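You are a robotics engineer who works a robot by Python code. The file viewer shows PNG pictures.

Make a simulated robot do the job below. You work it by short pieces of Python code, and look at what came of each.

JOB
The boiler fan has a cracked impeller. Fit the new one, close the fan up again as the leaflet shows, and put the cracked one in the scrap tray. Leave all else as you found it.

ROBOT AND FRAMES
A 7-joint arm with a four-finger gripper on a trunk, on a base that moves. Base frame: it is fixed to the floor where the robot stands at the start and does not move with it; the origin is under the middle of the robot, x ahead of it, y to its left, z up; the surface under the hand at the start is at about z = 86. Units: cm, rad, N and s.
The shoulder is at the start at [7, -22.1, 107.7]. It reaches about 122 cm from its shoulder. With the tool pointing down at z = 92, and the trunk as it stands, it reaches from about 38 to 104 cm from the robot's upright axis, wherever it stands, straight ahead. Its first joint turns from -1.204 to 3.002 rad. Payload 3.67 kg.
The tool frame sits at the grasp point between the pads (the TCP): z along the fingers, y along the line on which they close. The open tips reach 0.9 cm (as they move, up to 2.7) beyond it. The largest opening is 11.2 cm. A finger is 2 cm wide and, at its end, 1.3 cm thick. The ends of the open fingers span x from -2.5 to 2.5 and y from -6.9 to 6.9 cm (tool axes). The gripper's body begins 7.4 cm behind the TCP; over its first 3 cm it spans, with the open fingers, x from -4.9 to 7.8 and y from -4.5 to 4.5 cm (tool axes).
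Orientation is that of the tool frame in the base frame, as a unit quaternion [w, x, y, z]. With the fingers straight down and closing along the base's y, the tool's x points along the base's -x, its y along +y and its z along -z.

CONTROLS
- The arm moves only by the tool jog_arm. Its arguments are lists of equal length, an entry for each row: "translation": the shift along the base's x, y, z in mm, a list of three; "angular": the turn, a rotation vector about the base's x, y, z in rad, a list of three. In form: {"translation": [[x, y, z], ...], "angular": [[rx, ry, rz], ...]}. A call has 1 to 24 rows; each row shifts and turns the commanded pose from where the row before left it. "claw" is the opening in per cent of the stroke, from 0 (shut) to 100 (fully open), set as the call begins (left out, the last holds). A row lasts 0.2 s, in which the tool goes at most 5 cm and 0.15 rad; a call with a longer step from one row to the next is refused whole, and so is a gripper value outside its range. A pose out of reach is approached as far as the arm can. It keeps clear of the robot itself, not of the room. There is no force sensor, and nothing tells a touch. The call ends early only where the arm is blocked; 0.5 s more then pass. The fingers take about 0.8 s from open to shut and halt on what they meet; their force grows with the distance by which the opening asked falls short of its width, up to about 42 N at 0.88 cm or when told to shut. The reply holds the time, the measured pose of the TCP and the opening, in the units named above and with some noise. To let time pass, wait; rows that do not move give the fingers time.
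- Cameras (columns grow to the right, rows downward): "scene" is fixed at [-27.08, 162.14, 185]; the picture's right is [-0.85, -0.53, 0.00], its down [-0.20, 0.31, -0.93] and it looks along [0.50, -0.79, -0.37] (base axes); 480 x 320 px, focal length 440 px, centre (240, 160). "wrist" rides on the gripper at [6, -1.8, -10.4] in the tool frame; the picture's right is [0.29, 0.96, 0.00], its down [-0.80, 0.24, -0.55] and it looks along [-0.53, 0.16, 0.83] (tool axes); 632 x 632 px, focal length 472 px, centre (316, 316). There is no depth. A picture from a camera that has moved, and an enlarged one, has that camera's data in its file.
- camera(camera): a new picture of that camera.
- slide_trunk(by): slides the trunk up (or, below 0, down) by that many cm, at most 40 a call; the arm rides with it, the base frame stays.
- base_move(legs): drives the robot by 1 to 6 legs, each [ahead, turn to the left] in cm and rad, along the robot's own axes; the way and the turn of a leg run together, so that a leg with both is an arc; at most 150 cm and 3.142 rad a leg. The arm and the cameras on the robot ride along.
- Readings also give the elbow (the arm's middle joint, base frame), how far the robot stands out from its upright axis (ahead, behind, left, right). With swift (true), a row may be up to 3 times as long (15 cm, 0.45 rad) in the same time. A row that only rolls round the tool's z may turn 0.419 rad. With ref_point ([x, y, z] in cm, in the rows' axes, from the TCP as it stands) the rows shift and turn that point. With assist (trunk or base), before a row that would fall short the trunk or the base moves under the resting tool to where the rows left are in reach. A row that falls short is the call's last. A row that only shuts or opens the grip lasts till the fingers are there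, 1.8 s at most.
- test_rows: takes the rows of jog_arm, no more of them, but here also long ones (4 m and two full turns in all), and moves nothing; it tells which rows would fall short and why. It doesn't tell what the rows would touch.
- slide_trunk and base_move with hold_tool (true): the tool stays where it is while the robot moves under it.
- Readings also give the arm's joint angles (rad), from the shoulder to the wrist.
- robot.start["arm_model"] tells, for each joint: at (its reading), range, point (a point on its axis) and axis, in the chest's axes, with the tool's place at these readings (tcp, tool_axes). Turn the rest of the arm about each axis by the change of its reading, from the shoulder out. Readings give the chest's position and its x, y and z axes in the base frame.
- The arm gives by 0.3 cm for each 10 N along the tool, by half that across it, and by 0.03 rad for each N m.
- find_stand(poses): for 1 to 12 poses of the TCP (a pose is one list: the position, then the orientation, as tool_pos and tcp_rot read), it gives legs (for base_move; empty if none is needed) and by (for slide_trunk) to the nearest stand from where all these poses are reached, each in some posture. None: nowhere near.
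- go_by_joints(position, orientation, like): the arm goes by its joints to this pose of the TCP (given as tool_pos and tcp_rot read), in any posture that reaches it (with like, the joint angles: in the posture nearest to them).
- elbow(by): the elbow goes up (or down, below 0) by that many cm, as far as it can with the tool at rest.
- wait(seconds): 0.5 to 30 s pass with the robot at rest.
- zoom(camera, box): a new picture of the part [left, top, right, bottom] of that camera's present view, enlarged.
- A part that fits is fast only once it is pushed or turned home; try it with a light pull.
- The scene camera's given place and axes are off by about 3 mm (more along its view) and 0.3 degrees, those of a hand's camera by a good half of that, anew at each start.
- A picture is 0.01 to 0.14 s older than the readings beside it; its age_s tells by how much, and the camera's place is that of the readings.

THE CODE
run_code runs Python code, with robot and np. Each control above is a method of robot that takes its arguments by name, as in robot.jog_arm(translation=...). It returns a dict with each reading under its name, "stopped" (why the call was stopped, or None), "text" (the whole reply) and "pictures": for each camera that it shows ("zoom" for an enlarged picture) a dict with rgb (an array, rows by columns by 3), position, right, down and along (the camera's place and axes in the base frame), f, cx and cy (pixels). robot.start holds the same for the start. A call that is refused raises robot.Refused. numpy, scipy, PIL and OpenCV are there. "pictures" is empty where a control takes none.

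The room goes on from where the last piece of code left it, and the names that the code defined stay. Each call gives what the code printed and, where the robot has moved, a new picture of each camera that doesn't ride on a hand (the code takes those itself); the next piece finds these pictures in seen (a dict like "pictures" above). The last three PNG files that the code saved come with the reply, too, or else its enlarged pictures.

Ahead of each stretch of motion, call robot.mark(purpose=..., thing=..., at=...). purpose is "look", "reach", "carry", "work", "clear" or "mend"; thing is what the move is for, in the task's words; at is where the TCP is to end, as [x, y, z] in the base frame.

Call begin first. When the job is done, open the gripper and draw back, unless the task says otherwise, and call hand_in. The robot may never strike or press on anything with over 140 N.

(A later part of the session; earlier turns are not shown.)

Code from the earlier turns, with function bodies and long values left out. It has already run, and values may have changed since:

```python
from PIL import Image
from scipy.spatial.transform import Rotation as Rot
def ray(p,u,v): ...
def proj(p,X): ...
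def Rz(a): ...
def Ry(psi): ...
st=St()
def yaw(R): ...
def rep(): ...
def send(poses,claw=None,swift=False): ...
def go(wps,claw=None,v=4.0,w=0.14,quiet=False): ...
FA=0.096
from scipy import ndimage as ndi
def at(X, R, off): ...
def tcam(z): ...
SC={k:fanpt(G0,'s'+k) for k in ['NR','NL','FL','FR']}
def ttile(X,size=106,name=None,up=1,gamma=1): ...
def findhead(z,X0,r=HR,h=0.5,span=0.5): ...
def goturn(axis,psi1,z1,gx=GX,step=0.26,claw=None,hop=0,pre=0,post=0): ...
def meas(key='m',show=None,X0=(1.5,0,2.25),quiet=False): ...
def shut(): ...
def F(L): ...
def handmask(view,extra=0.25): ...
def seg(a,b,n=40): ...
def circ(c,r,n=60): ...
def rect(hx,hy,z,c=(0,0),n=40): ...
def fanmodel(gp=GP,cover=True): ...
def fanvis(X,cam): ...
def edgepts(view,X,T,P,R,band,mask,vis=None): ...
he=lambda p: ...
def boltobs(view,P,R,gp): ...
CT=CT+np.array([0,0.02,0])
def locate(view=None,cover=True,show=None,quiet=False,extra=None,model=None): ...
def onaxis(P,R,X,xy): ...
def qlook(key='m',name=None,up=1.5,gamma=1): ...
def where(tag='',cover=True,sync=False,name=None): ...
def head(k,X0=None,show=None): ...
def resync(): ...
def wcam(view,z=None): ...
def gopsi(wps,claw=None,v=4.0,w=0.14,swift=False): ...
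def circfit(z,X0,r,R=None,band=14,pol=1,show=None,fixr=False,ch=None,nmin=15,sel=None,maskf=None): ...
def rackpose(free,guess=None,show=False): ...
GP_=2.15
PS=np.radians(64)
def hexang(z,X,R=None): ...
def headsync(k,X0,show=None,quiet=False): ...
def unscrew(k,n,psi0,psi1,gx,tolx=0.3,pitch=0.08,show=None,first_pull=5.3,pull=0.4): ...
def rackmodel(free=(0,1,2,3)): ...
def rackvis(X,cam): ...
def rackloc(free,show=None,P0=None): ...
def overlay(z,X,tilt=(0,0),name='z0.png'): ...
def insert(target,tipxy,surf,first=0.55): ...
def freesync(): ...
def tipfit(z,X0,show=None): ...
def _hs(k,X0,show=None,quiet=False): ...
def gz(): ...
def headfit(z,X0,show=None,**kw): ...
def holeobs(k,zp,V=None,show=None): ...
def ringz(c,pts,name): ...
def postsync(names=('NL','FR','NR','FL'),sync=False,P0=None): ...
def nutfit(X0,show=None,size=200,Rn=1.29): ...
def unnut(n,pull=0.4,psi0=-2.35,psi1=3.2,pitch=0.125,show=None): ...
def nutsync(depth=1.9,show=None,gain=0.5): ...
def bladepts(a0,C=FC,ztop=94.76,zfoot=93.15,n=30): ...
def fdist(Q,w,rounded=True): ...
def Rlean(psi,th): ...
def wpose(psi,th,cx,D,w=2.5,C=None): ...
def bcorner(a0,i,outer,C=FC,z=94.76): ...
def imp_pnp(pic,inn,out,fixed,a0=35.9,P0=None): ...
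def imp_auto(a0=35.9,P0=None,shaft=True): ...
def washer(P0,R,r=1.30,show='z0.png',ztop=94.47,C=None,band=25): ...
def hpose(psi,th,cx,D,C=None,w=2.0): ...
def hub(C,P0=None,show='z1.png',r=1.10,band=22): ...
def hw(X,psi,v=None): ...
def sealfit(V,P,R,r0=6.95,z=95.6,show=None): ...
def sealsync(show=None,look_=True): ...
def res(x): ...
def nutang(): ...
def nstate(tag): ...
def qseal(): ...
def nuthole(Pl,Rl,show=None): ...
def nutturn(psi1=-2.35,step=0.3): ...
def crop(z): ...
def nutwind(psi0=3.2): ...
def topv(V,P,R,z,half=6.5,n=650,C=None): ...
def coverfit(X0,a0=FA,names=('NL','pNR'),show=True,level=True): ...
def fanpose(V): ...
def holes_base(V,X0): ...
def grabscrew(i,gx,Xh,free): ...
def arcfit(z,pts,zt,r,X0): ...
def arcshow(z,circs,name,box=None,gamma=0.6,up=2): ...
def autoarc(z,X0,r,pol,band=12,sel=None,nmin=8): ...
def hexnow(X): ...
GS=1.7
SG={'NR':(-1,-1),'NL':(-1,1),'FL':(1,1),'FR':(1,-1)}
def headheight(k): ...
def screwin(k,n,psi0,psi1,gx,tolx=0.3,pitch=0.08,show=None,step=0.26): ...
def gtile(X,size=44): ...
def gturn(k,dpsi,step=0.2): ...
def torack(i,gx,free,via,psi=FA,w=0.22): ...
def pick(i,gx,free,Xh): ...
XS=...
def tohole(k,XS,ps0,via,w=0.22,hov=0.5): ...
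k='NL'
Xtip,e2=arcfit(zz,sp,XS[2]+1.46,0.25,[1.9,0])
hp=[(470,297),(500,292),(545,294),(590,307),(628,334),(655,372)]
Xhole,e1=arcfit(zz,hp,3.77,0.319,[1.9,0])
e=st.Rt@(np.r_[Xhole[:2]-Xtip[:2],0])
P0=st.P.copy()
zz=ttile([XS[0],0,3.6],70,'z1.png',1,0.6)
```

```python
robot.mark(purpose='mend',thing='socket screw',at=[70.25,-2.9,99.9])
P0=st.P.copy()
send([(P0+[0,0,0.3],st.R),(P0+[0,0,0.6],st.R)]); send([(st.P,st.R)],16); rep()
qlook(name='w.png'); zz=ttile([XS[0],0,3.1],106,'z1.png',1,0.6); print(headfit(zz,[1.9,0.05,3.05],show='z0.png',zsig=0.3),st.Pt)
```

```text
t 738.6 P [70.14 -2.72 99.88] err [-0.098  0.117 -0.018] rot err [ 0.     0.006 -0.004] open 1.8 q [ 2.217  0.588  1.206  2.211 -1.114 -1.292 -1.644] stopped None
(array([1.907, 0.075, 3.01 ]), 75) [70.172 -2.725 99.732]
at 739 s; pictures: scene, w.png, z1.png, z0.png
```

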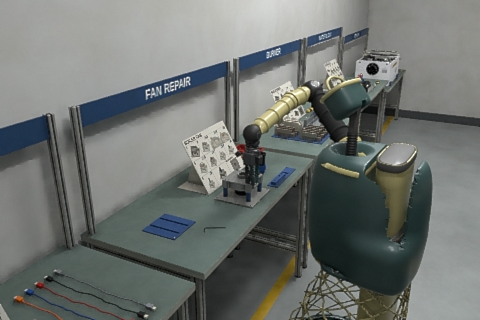

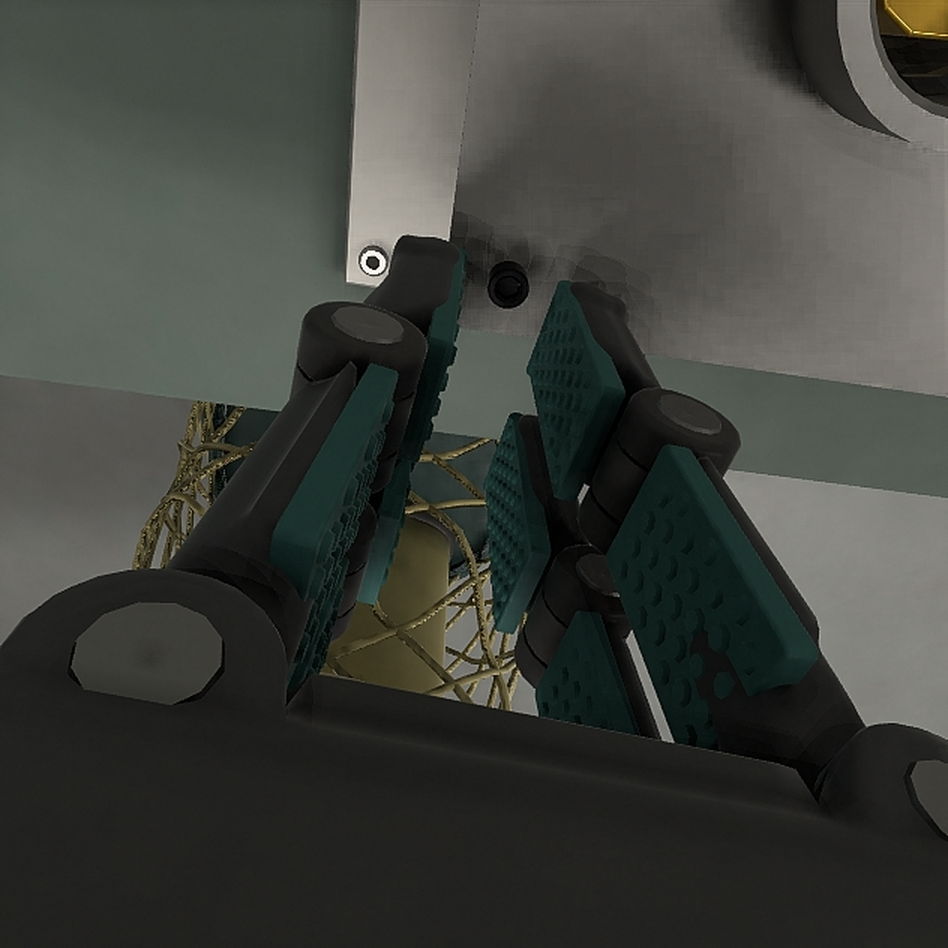

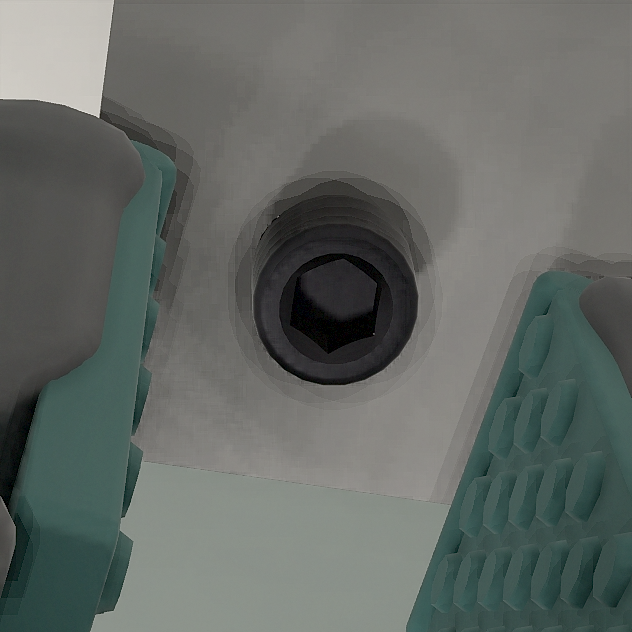

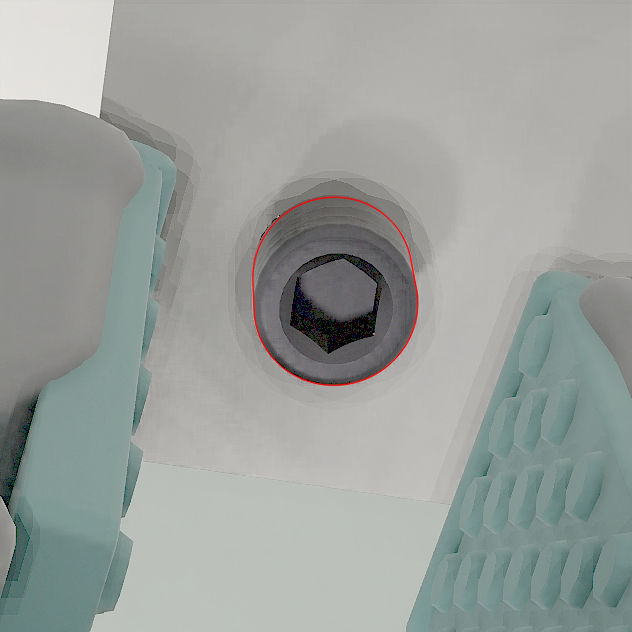

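```python
def headheight(k):
    R=st.Rt; X=st.X; sg=np.array(SG[k]); cn=Rz(FA)@np.r_[1.2*sg,0]; h=st.htop-96.0
    Xc=X+(cn-[0,0,h])@R; z=ttile(Xc*0.3+X*0.7,190); c=tcam(z); g=ndi.gaussian_filter(z['rgb'].astype(float),(0.8,0.8,0)); off=[]; mask=handmask(st.view,0.12); cb=tcam(st.view)
    for ax in (0,1):
        nrm=Rz(FA)[:,ax]*sg[ax]; tan=-Rz(FA)[:,1-ax]*sg[1-ax]; E=[]; rr=np.arange(-0.2,0.201,0.002)
        for s in np.linspace(0.08,3.4,70):
            W=Xc+(tan*s+rr[:,None]*nrm)@R; p=proj(c,W); pb=proj(cb,W).astype(int)
            if (p<2).any() or (p>629).any() or mask[pb[:,1],pb[:,0]].any(): continue
            v=np.stack([ndi.map_coordinates(g[...,j],[p[:,1]-.5,p[:,0]-.5],order=1) for j in range(3)],1); E.append(ndi.gaussian_filter1d(np.linalg.norm(np.gradient(v,axis=0),axis=1),1.5))
        if len(E)<5: return None
        m=np.median(E,axis=0); pk=[i for i in range(1,len(m)-1) if m[i]>=m[i-1] and m[i]>m[i+1] and m[i]>0.3*m.max()]
        if not pk: return None
        off.append(rr[pk[0]])
    Xc=Xc+(Rz(FA)@np.r_[np.array(off)*sg,0])@R; Xb=Xc-cn@R
    o=R@(CT-Xb); d=R@(X-CT); s=-(o[:2]@d[:2])/(d[:2]@d[:2]); q=o+s*d
    return round(q[2],3),np.round(q[:2],3)
robot.mark(purpose='work',thing='socket screw',at=[70.4,-2.9,98.9])
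st.htop=96.85; st.turned=0; st.wind=0; st.nstroke=0
headsync(k,[1.9,0.07,3.0]); print(headheight(k))
go([(np.r_[at(SC[k],Ry(3.1),[GS,0,0])[:2],gz()+0.03],Ry(3.1),0.6)],quiet=True); st.psi=3.1
headsync(k,[GS,0,2.15]); print(headheight(k))
print(screwin(k,2,3.1,-2.4,GS,show='z0.png'))
```

```text
head [1.912 0.073 2.996] 75 off cmd [-0.05  -0.001 -0.042] off read [ 0.049 -0.118 -0.024] t 738.6 
   hex 6.7 0.74
(np.float64(0.821), array([ 0.029, -0.072]))
   head [1.723 0.002 2.244] 75 off cmd [-0.004  0.01   0.107] off read [ 0.087 -0.069 -0.033] t 739.3 
   hex 6.8 0.75
(np.float64(0.804), array([ 0.025, -0.07 ]))
stroke 1 turns 0.88 open 0.8 0.8 X [ 1.706 -0.065  2.214] hex (np.float64(53.1), np.float64(0.75)) slip 1.4 h (np.float64(0.644), array([ 0.032, -0.084])) model 0.78 lean -0.0002 t 750.7
stroke 2 turns 1.75 open 0.83 0.83 X [1.725 0.073 2.267] hex (np.float64(40.7), np.float64(0.77)) slip 2.7 h (np.float64(0.584), array([ 0.032, -0.081])) model 0.71 lean 0.0 t 762.2
more
at 762 s; pictures: scene, z0.png
```

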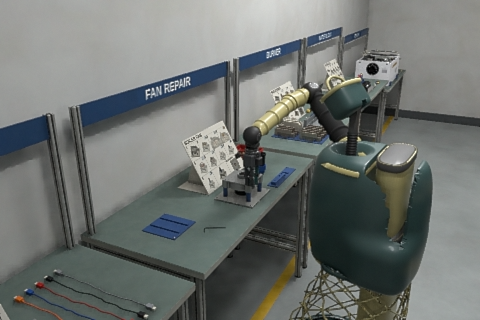

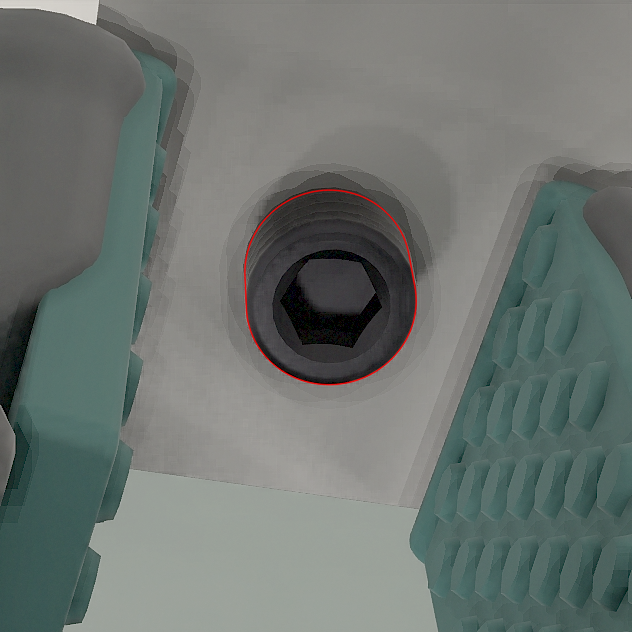

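```python
for i in range(3):
    r=screwin(k,1,3.1,-2.4,GS,show='z0.png')
    if r!='more' or abs(st.slip)>8: break
print(r)
```

```text
stroke 3 turns 2.63 open 0.77 0.77 X [ 1.827 -0.064  2.331] hex (np.float64(32.5), np.float64(0.73)) slip 6.9 h (np.float64(0.517), array([ 0.032, -0.084])) model 0.64 lean 0.0002 t 773.1
stroke 4 turns 3.5 open 0.84 0.77 X [1.762 0.102 2.39 ] hex (np.float64(33.0), np.float64(0.71)) slip 15.6 h (np.float64(0.841), array([ 0.02, -0.05])) model 0.57 lean 0.0004 t 783.8
more
at 784 s; pictures: scene, z0.png
```

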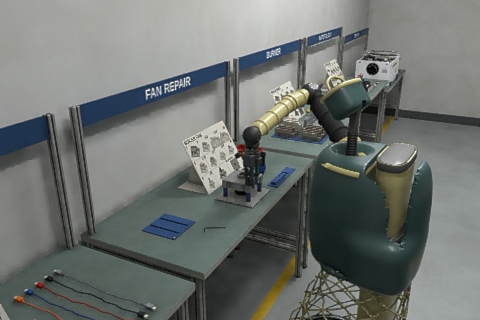

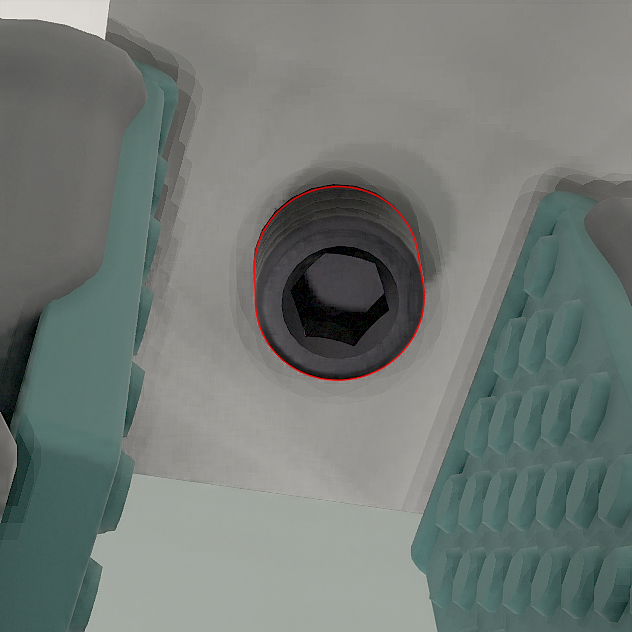

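```python
st.gx=st.X[0]; shut(); a,za=gtile(st.X); o0=st.open
gturn(k,4.8,0.26); b,zb=gtile(st.X); o1=st.open
gturn(k,0.7); c_,zc=gtile(st.X); print(o0,o1,st.open,np.round(Rot.from_matrix(st.Rt@st.R.T).as_rotvec()*1000),st.r['chest axes'][0],st.turned/2/np.pi)
Image.fromarray(np.hstack([a[:,150:560],b[:,150:560],c_[:,150:560]])).save('z0.png')
```

```text
0.86 0.75 0.8 [ 4. -0. -3.] [1.0, -0.0068, 0.0] 4.3767609350271215
at 790 s; pictures: scene, z0.png
```

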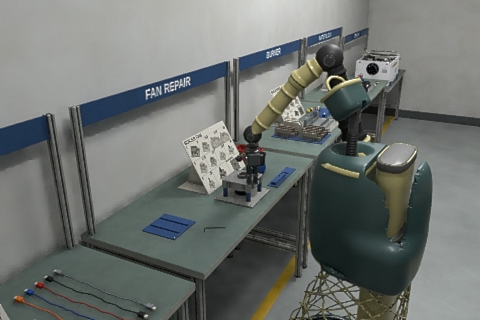

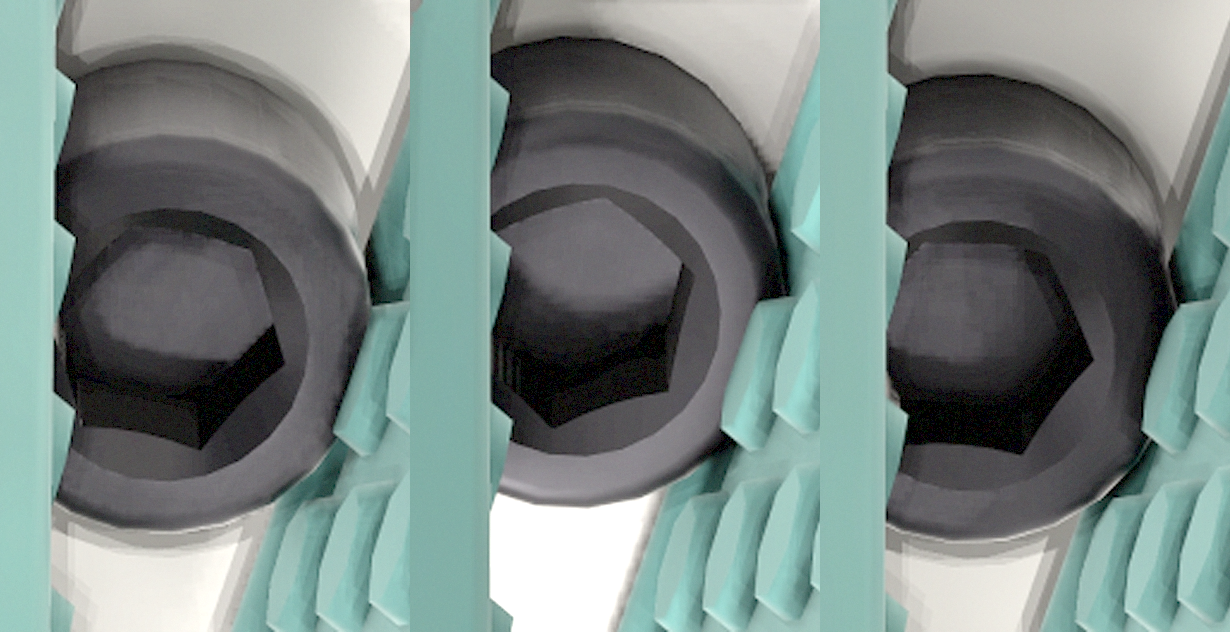

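```python
GI=2.22
Xh,n=torack(2,GI,(0,1),[(72.5,-10.,102.0,0.35),(73.3,-24.,101.5,0.75)])
if n>50 and abs(Xh[1])<0.4 and abs(Xh[0]-GI)<0.5: XS=pick(2,GI,(0,1),Xh); print(XS)
```

```text
t 795.6 P [ 74.2  -35.27  92.72] err [-0.093 -0.06  -0.01 ] rot err [-0.002  0.004  0.   ] open 1.8 q [ 2.759  0.82   0.223  2.208 -1.096 -0.993  0.625] stopped None
loc [ 74.23  -35.416  92.648] sd [0.008 0.008 0.008] vs read [-0.087 -0.183 -0.026] [ 0.4  0.9 -1.6] n 193 inl 179
[2.123 0.195 3.956] [2.15  0.156 4.021] 72
loc [ 74.234 -35.149  91.107] sd [0.006 0.006 0.006] vs read [-0.052  0.018  0.175] [0.1 0.9 0.1] n 180 inl 165
open [ 2.157 -0.071  2.416] [ 2.184 -0.113  2.473] 61 read [ 74.23 -35.04  91.23]
head [ 2.198 -0.119  2.426]
opening 0.8
[2.198 0.    2.426]
at 798 s; pictures: scene, z0.png, z1.png
```

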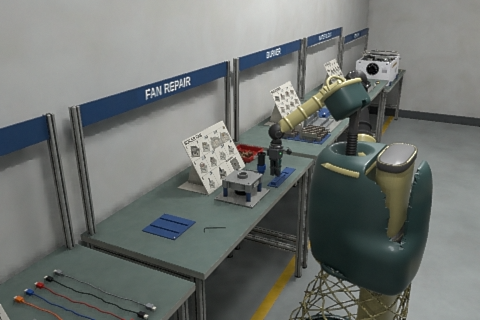

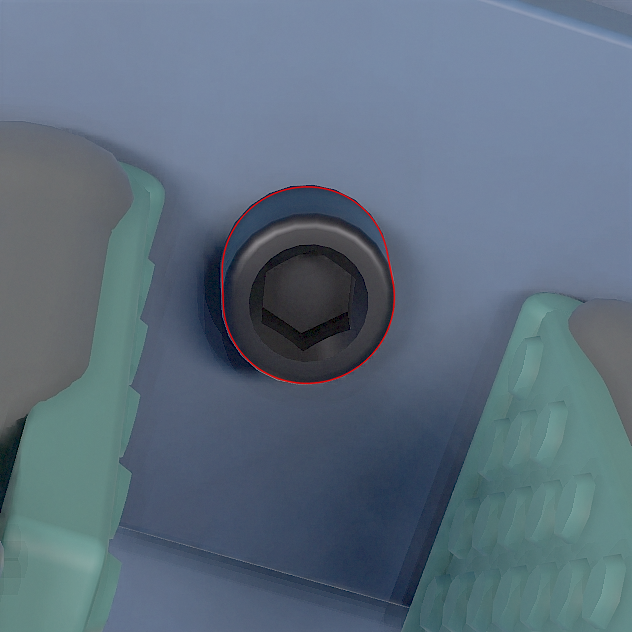

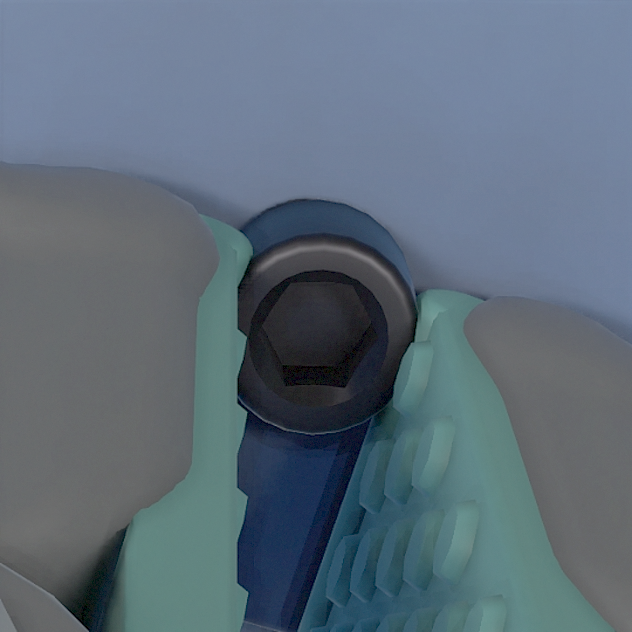

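```python
k='FL'
zz=tohole(k,XS,PS,[(75.3,-32.0,98.5,0.15),(79.5,-21.,102.9,0.45),(85.3,-2.0,102.8,0.95)],w=0.14)
```

```text
t 802.0 P [ 85.75   0.3  100.52] err [-0.034  0.085  0.094] rot err [-0.006 -0.001  0.   ] open 0.75 q [ 2.367  0.326  0.867  1.836 -0.871 -1.112 -0.061] stopped None
hover    true [ 85.742   0.366 100.284] off [-0.041  0.151 -0.142] [-5.  1.  1.] read off [-0.034  0.085  0.094] open 0.75 chest z 107.8
hole by locate [ 2.294 -0.094  4.296] z read 100.52 100.3581081462746
at 802 s; pictures: scene, w.png, z1.png
```

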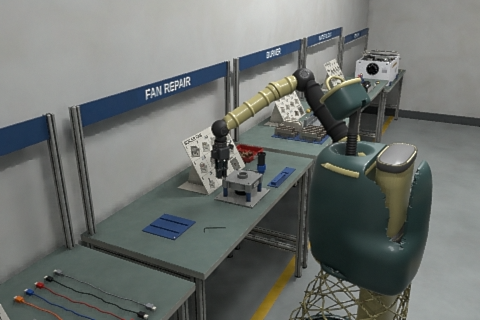

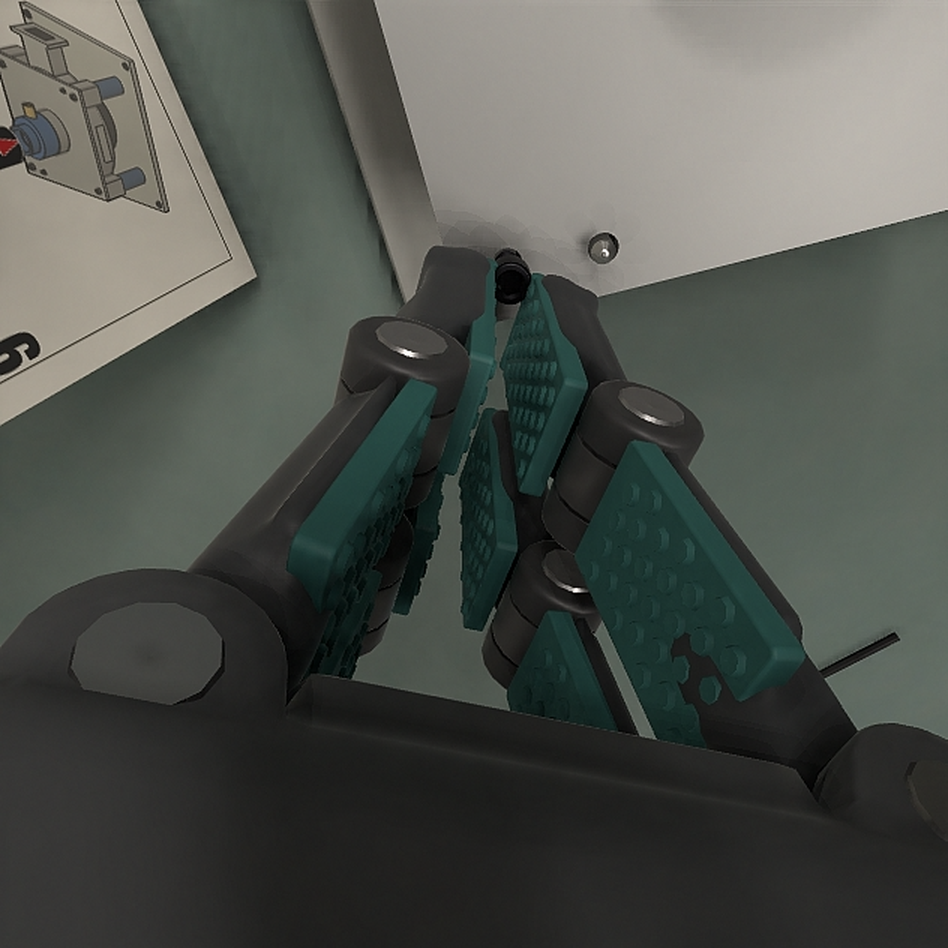

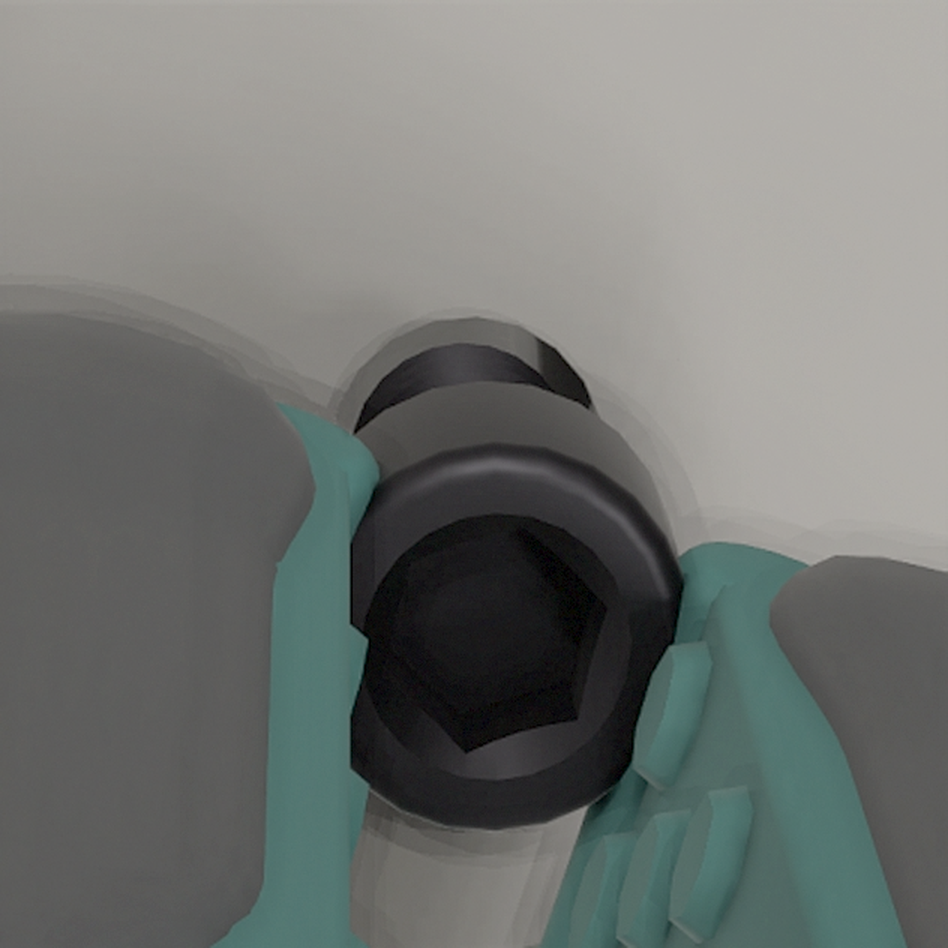

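```python
hp=[(375,355),(400,336),(432,322),(475,317),(515,326),(550,347),(578,375),(594,412)]; sp=[(357,428),(372,396),(395,370),(425,351),(462,343),(497,348),(525,365),(548,387)]
Xhole,e1=arcfit(zz,hp,4.42,0.319,[2.1,0]); Xtip,e2=arcfit(zz,sp,XS[2]+1.46,0.25,[2.1,0]); print(Xhole,e1,Xtip,e2)
Xhd,e3=arcfit(zz,[(385,795),(440,822),(495,829),(550,820),(600,795),(680,590),(655,540)],XS[2]+0.05,0.404,[2.1,0]); print(Xhd,e3)
arcshow(zz,[(Xhole,0.319),(Xtip,0.25),(Xhd,0.404)],'z0.png',[280,250,740,900],up=1)
```

```text
[2.002 0.075 4.419] 0.003 [2.148 0.001 3.887] 0.005
[ 2.195 -0.008  2.477] 0.011
at 802 s; pictures: z0.png
```

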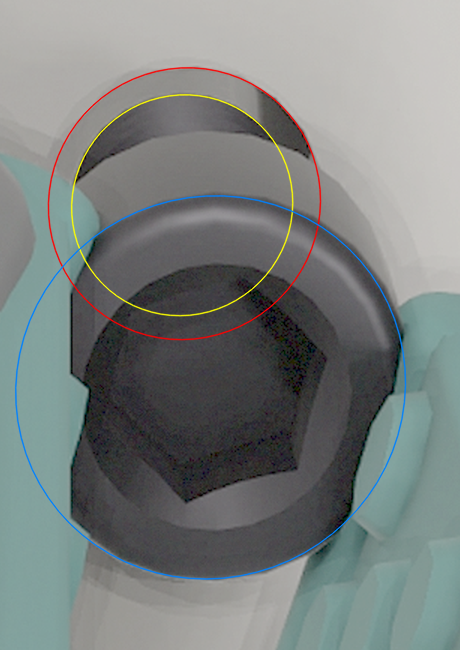

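```python
def holeauto(zz,X0,Xtip,r=0.319):
    c=tcam(zz); ut=proj(c,Xtip); rp=0.27*c['f']/np.linalg.norm(Xtip-CT)
    X,r_,n=circfit(zz,np.array(X0),r,pol=1,band=30,fixr=True,nmin=8,sel=lambda nn:nn[1]<-0.25,maskf=lambda p:np.linalg.norm(p-ut)>rp); return X,n
e=st.Rt@(np.r_[Xhole[:2]-Xtip[:2],0]); e[2]=0; P0=st.P.copy()
go([(P0+0.75*e+[0,0,-0.32],None,0.25)])
qlook(); print(st.Pt)
zz=ttile([XS[0],0,3.6],70,'z1.png',1.5,0.6)
```

```text
t 802.8 P [85.73  0.37 99.93] err [-0.052  0.032 -0.176] rot err [-0.006 -0.001  0.   ] open 0.75 q [ 2.361  0.321  0.864  1.836 -0.873 -1.105 -0.059] stopped None
[85.775  0.34  99.873]
at 803 s; pictures: scene, z1.png
```

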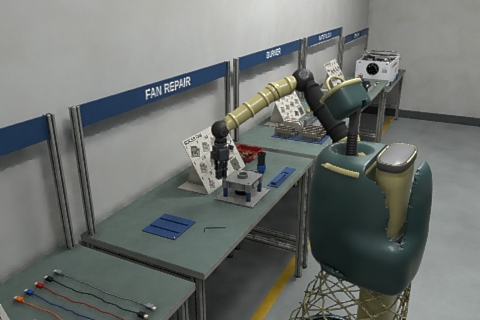

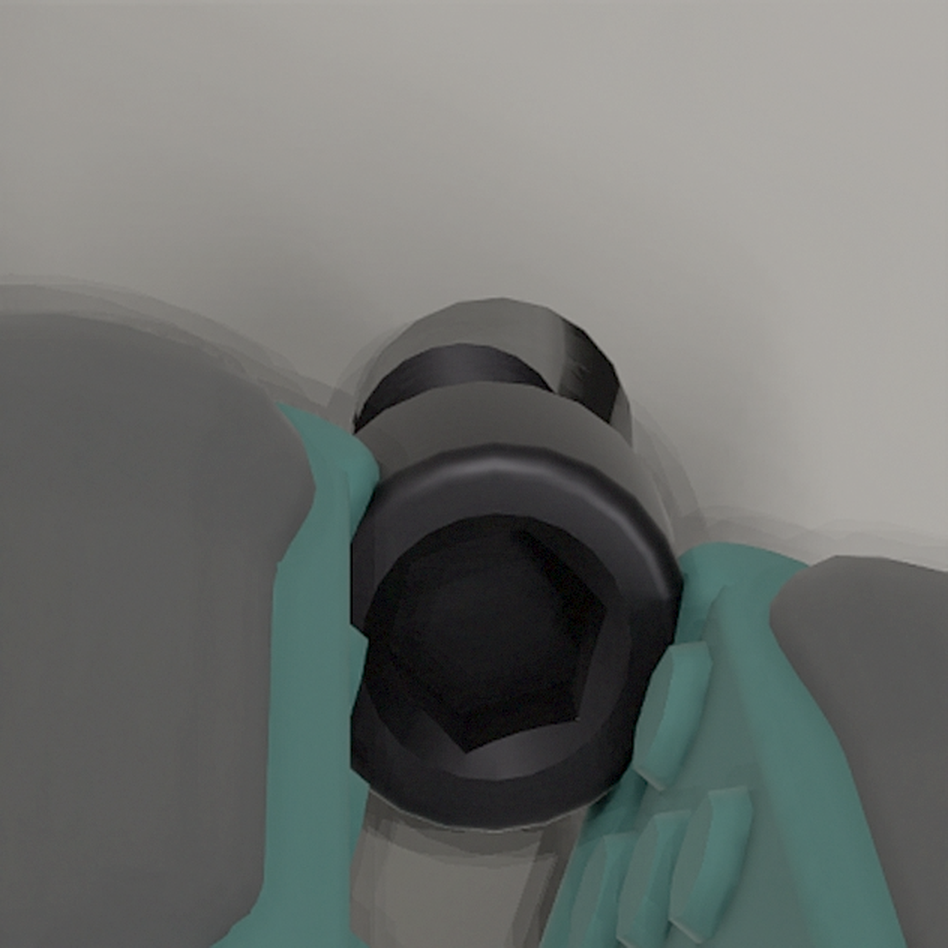

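```python
hp=[(358,408),(378,360),(410,325),(455,302),(500,298),(548,310),(590,338),(620,380),(632,425)]
Xhole,e1=arcfit(zz,hp,3.92,0.319,[2.1,0]); print(Xhole,e1,Xhole-Xtip)
e=st.Rt@(np.r_[Xhole[:2]-Xtip[:2],0]); e[2]=0; P0=st.P.copy()
go([(P0+0.5*e+[0,0,-0.15],None,0.2),(P0+0.5*e+[0,0,-0.66],None,0.25)])
qlook(); print(st.Pt,st.r['chest axes'][0])
zz=ttile([XS[0],0,3.6],70,'z1.png',1,0.6)
```

```text
[2.19  0.058 3.92 ] 0.007 [0.042 0.057 0.034]
t 803.9 P [85.81  0.45 99.39] err [ 0.063  0.119 -0.056] rot err [-0.006 -0.001  0.   ] open 0.75 q [ 2.358  0.316  0.859  1.84  -0.878 -1.096 -0.056] stopped None
[85.781  0.418 99.348] [1.0, -0.007, -0.0005]
at 804 s; pictures: scene, z1.png
```

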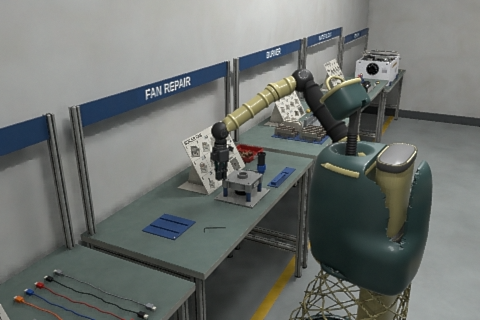

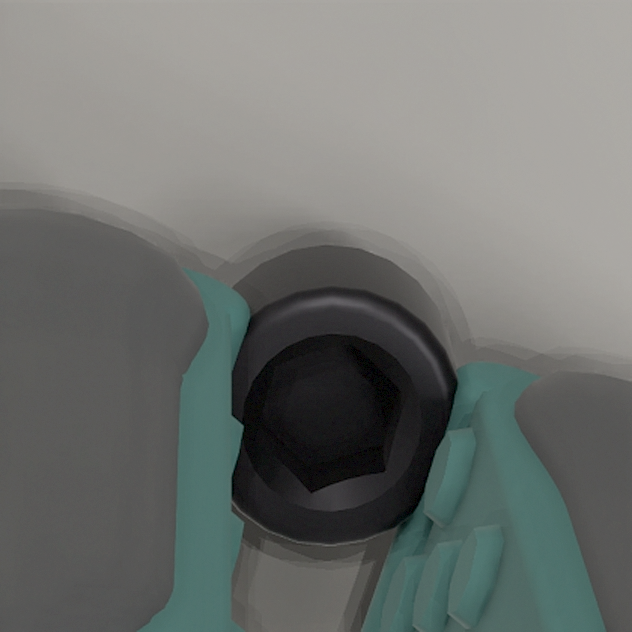

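```python
robot.mark(purpose='work',thing='socket screw',at=[85.8,0.2,98.9])
AX=st.P+st.R@np.array([2.2,0,0]); st.htop=96.86; st.turned=0; st.wind=0; st.nstroke=1
r=goturn(AX,-PS,st.P[2]-0.16,gx=2.2,step=0.22); st.turned+=2*PS; st.htop-=0.03
qlook(); print(st.open,st.Pm,st.Pt,st.P,st.r['chest axes'][0]); a,_=gtile([2.2,0,2.43])
zz=ttile([2.2,0,3.2],150,'z1.png',1,0.6)
```

```text
0.7 [85.79 -3.75 99.34] [85.704 -3.678 99.257] [85.747 -3.623 99.286] [1.0, -0.0071, -0.0002]
at 807 s; pictures: scene, z1.png
```

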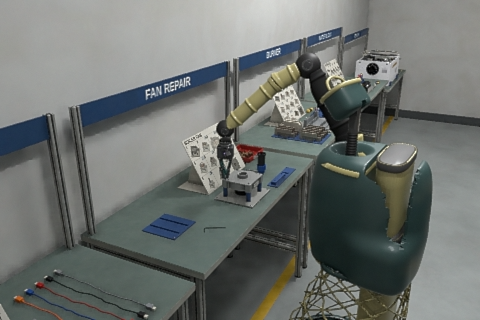

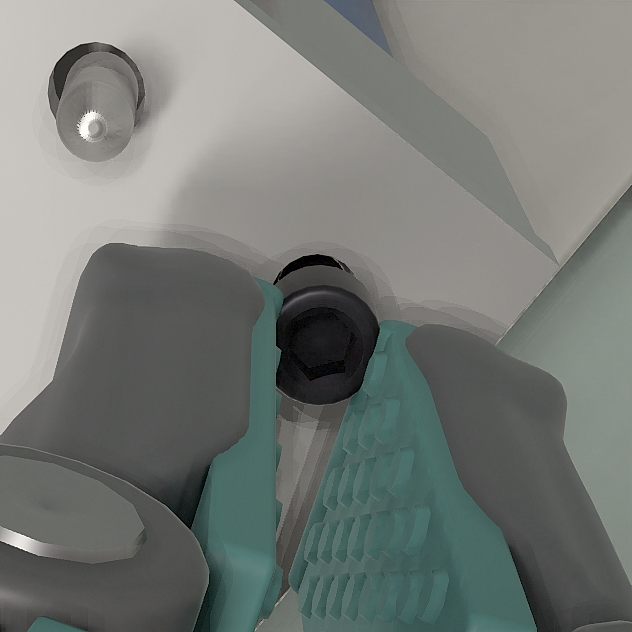

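```python
goturn(SC[k],PS,gz()+0.03,gx=GP_,step=0.3,claw=16,pre=2)
ok=headsync(k,[GP_,0,gz()-st.htop],'z0.png'); print(ok,st.X,st.Pt,st.Pm,headheight(k))
```

```text
head [ 2.024 -0.047  2.126] 75 off cmd [-0.105 -0.091 -0.023] off read [ 0.098 -0.179 -0.103] t 809.7 
   hex 56.5 0.61
True [ 2.024 -0.047  2.126] [85.785  0.132 98.918] [85.56  0.26 99.06] (np.float64(1.338), array([ 0.017, -0.   ]))
at 810 s; pictures: scene, z0.png
```

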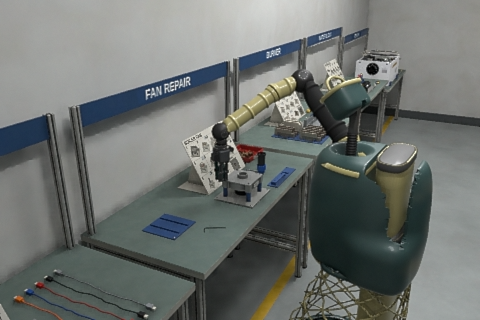

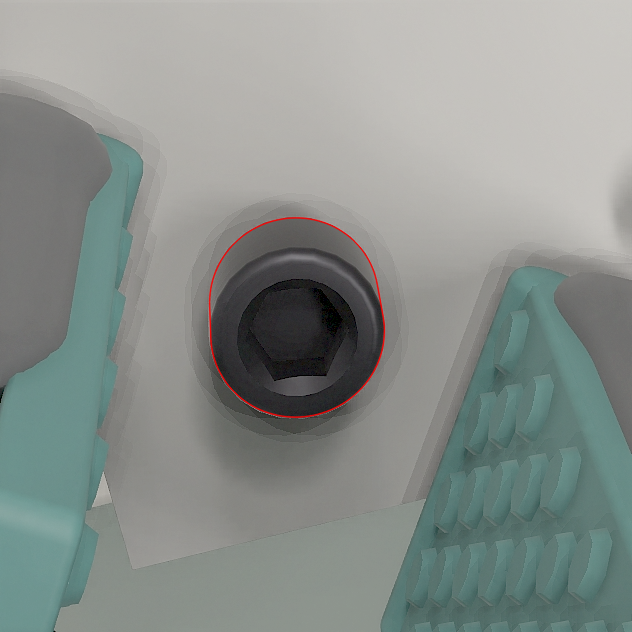

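```python
PIN={'FL':F(np.array([[4.4,6.6,96.7]]))[0],'NR':F(np.array([[-4.4,-6.6,96.7]]))[0]}; print(PIN)
def pinheight(k,show=None):
    R=st.Rt; X=st.X; Xp=X+(PIN[k]-np.r_[SC[k][:2],st.htop])@R; z=ttile(Xp,60,show); c=tcam(z); g=ndi.gaussian_filter(z['rgb'].astype(float).mean(2),3)
    u,v=proj(c,Xp); yy,xx=np.mgrid[:632,:632]; m=np.hypot(xx-u,yy-v)<90; hp=g-ndi.gaussian_filter(g,25); hp[~m]=0; w=np.clip(hp-0.5*hp.max(),0,None)
    pu,pv=(w*xx).sum()/w.sum()+.5,(w*yy).sum()/w.sum()+.5; o,d=ray(c,pu,pv); nz=R[2]; Xp=o+d*((Xp-o)@nz)/(d@nz)
    Xb=Xp+(np.r_[SC[k][:2],96.0]-PIN[k])@R; o=R@(CT-Xb); d=R@(X-CT); s=-(o[:2]@d[:2])/(d[:2]@d[:2]); q=o+s*d
    return round(q[2],3),np.round(q[:2],3)
hh_old=headheight; headheight=lambda k:pinheight(k) if k in PIN else hh_old(k)
print(pinheight(k,'z1.png'))
st.net=0
for i in range(3):
    r=screwin(k,1,PS,-PS,GP_,tolx=0.2,show='z0.png',step=0.22)
    if r!='more': break
    st.net+=128-st.slip
print(r,st.net)
```

```text
{'FL': array([82.81 , -1.755, 96.7  ]), 'NR': array([ 75.33 , -15.745,  96.7  ])}
(np.float64(1.002), array([ 0.03 , -0.001]))
stroke 2 turns 0.71 open 0.8 0.8 X [2.131 0.02  2.16 ] hex (np.float64(48.9), np.float64(0.62)) slip 0.4 h (np.float64(0.983), array([ 0.029, -0.001])) model 0.8 lean 0.0001 t 815.9
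stroke 3 turns 1.07 open 0.81 0.81 X [2.238 0.006 2.191] hex (np.float64(45.8), np.float64(0.65)) slip 4.9 h (np.float64(0.945), array([ 0.031, -0.   ])) model 0.77 lean -0.0001 t 822.5
stroke 4 turns 1.42 open 0.78 0.78 X [ 2.192 -0.03   2.209] hex (np.float64(41.8), np.float64(0.67)) slip 4.0 h (np.float64(0.912), array([ 0.028, -0.001])) model 0.74 lean -0.0001 t 829.0
more 374.70000000000005
at 829 s; pictures: scene, z1.png, z0.png
```

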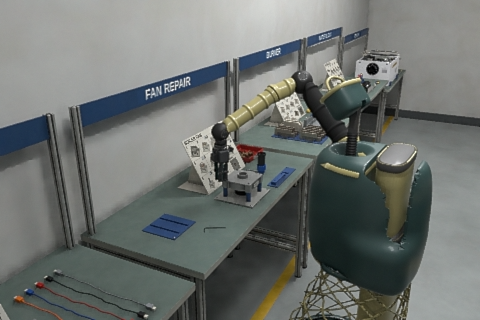

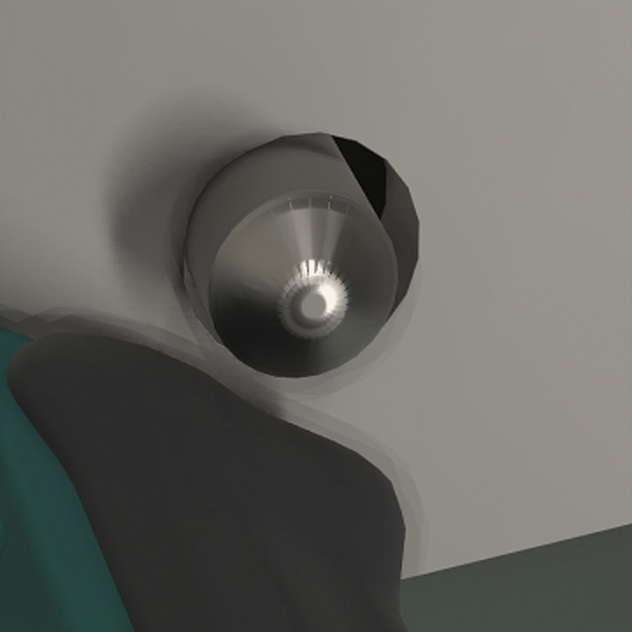

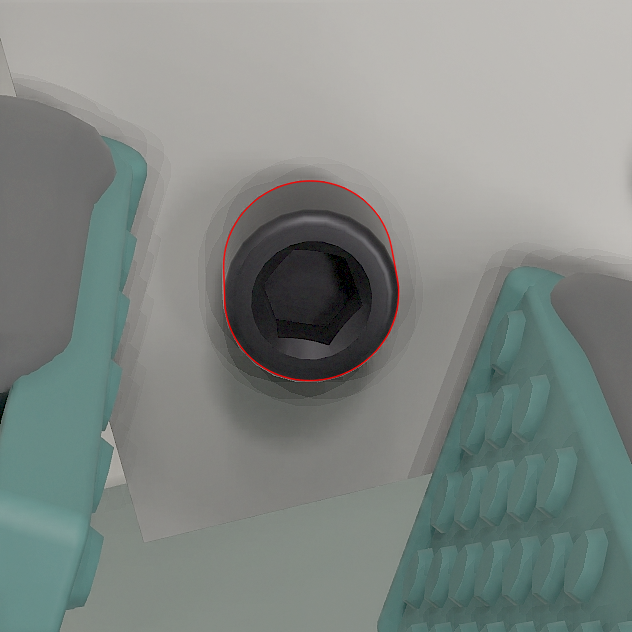

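```python
for i in range(9):
    r=screwin(k,1,PS,-PS,GP_,tolx=0.2,show='z0.png',step=0.22)
    if r!='more': break
    st.net+=128-st.slip
    if abs(st.slip)>12 or st.net>1330: break
print(r,st.net)
```

```text
stroke 5 turns 1.78 open 0.79 0.79 X [2.102 0.08  2.221] hex (np.float64(39.3), np.float64(0.64)) slip 5.5 h (np.float64(0.91), array([0.028, 0.   ])) model 0.72 lean 0.0002 t 835.1
stroke 6 turns 2.13 open 0.82 0.79 X [ 2.148 -0.018  2.259] hex (np.float64(36.2), np.float64(0.69)) slip 4.9 h (np.float64(0.882), array([ 0.03 , -0.001])) model 0.69 lean -0.0001 t 841.3
stroke 7 turns 2.49 open 0.84 0.81 X [ 2.203 -0.019  2.296] hex (np.float64(32.5), np.float64(0.69)) slip 4.3 h (np.float64(0.815), array([ 0.032, -0.   ])) model 0.66 lean 0.0001 t 847.5
stroke 8 turns 2.84 open 0.87 0.87 X [ 2.153 -0.031  2.306] hex (np.float64(25.6), np.float64(0.73)) slip 1.1 h (np.float64(0.801), array([ 0.029, -0.   ])) model 0.63 lean 0.0002 t 853.6
stroke 9 turns 3.2 open 0.77 0.77 X [2.137 0.052 2.336] hex (np.float64(13.9), np.float64(0.66)) slip -3.7 h (np.float64(0.728), array([ 0.029, -0.001])) model 0.6 lean 0.0 t 860.0
stroke 10 turns 3.56 open 0.8 0.72 X [ 2.125 -0.064  2.383] hex (np.float64(57.0), np.float64(0.64)) slip -8.9 h (np.float64(0.785), array([ 0.031, -0.001])) model 0.57 lean 0.0002 t 866.2
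stroke 11 turns 3.91 open 0.75 0.75 X [2.296 0.068 2.401] hex (np.float64(55.8), np.float64(0.66)) slip 6.8 h (np.float64(0.78), array([0.031, 0.   ])) model 0.55 lean 0.0002 t 872.5
stroke 12 turns 4.27 open 0.73 0.82 X [2.083 0.087 2.419] hex (np.float64(20.0), np.float64(0.74)) slip 32.2 h (np.float64(0.689), array([ 0.028, -0.   ])) model 0.52 lean 0.0 t 879.0
more 1356.5
at 879 s; pictures: scene, z0.png
```

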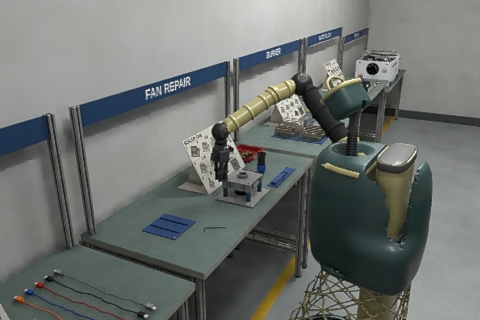

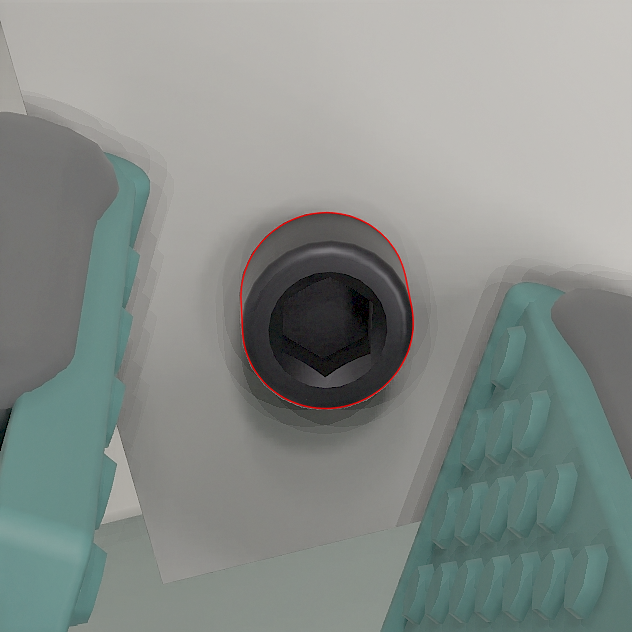

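```python
st.gx=st.X[0]; shut(); a,za=gtile(st.X); o0=st.open
gturn(k,0.7); b,zb=gtile(st.X); print(o0,st.open,np.round(Rot.from_matrix(st.Rt@st.R.T).as_rotvec()*1000),hexang(za,np.array([st.X[0],0,st.X[2]])),hexang(zb,np.array([st.X[0],0,st.X[2]])))
Image.fromarray(np.hstack([a,b])).save('z0.png')
```

```text
0.8 0.76 [  2. -10.  -9.] (np.float64(19.5), np.float64(0.65)) (np.float64(22.1), np.float64(0.59))
at 881 s; pictures: scene, z0.png
```

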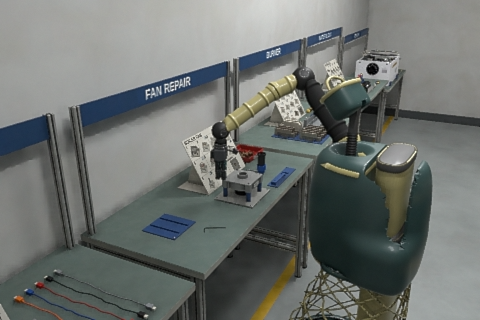

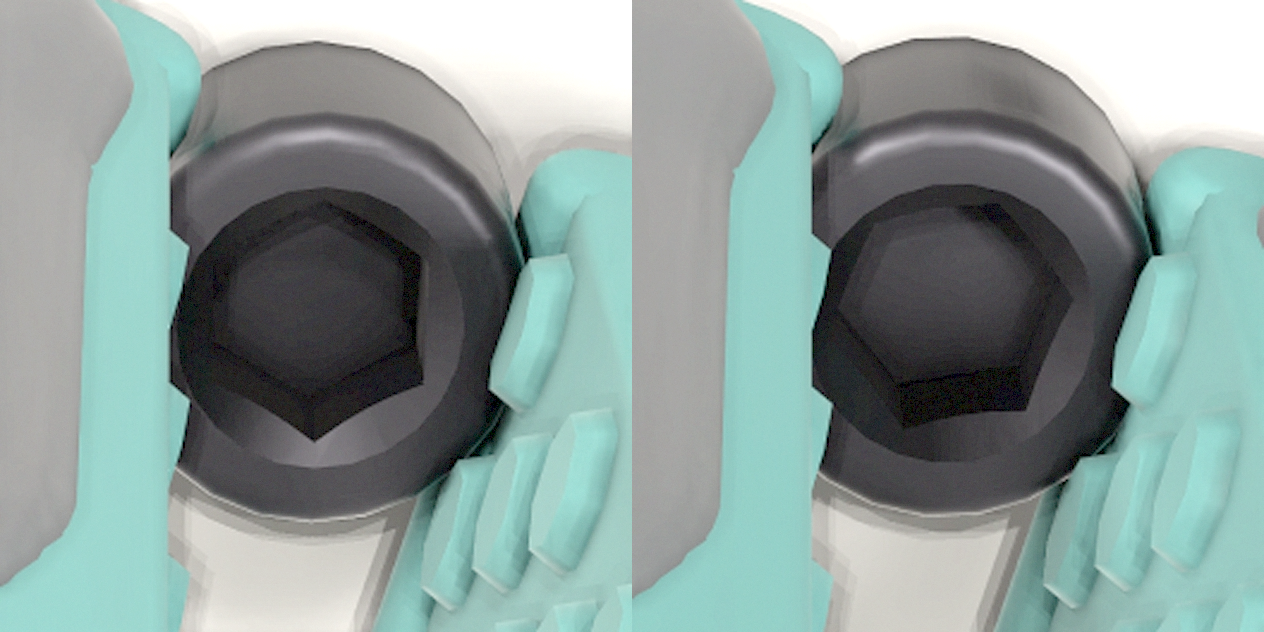

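```python
GI=2.2
Xh,n=torack(3,GI,(0,1,2),[(83.5,-9.,102.0,0.3),(77.0,-28.,101.5,0.8)],w=0.14)
if n>50 and abs(Xh[1])<0.4 and abs(Xh[0]-GI)<0.5: XS=pick(3,GI-0.05,(0,1,2),Xh); print(XS)
```

```text
t 886.6 P [ 74.46 -38.34  92.76] err [-0.12   0.057  0.03 ] rot err [ 0.004 -0.006 -0.008] open 1.75 q [ 2.768  0.946  0.248  2.183 -1.171 -1.096  0.618] stopped None
loc [ 74.535 -38.487  92.754] sd [0.008 0.008 0.012] vs read [-0.027 -0.075  0.1  ] [ 0.2  0.9 -0.6] n 168 inl 152
[2.164 0.056 4.045] [2.14  0.137 4.093] 65
loc [ 74.506 -38.446  91.224] sd [0.006 0.007 0.011] vs read [ 0.025 -0.078  0.013] [ 0.2  1.1 -1.2] n 147 inl 134
open [2.127 0.017 2.52 ] [2.102 0.095 2.559] 47 read [ 74.63 -38.22  91.18]
head [2.111 0.091 2.53 ]
opening 0.78
[2.111 0.    2.53 ]
at 888 s; pictures: scene, z0.png, z1.png
```

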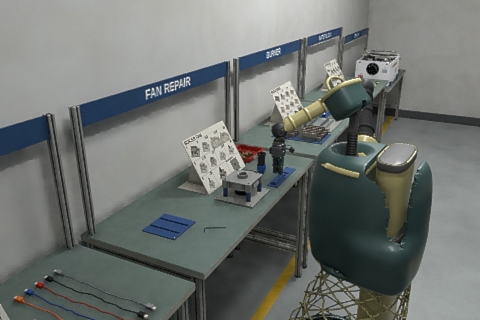

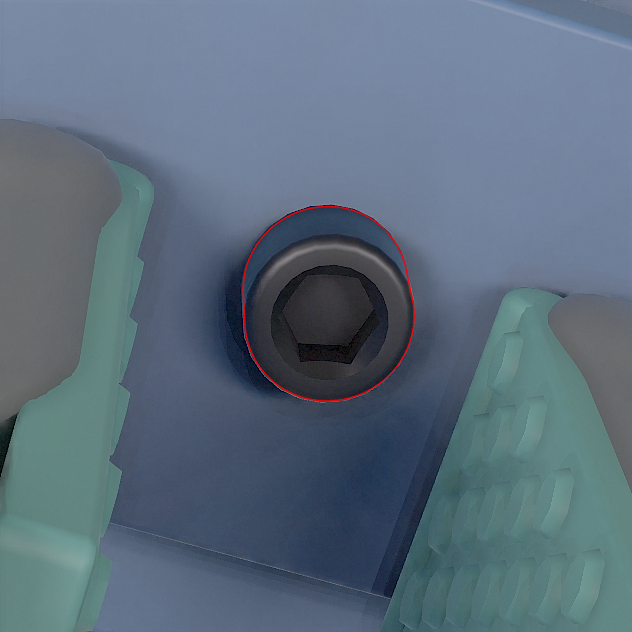

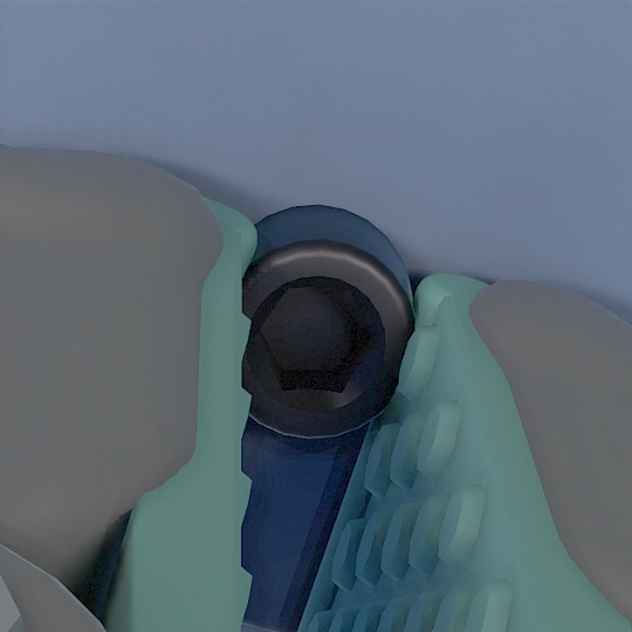

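```python
k='NR'; a,za=gtile(XS,60); P0=st.P.copy()
T=at(np.r_[SC[k][:2],97.5],Ry(3.1),XS); robot.mark(purpose='carry',thing='socket screw',at=list(np.round(T-[0,0,0.64],1)))
go([(P0+[0,0,0.75],None,0.6)],quiet=True); b,zb=gtile(XS,60)
def headedge(z):
    g=ndi.gaussian_filter(z['rgb'].astype(float).mean(2),1.5); col=g[:,300:340].mean(1); d=np.gradient(col); return 440+np.argmax(abs(d[440:560]))
ea,eb=headedge(za),headedge(zb); print(ea,eb,st.open)
Image.fromarray(np.hstack([a,b])).save('z0.png')
```

```text
465 460 0.74
at 890 s; pictures: scene, z0.png
```

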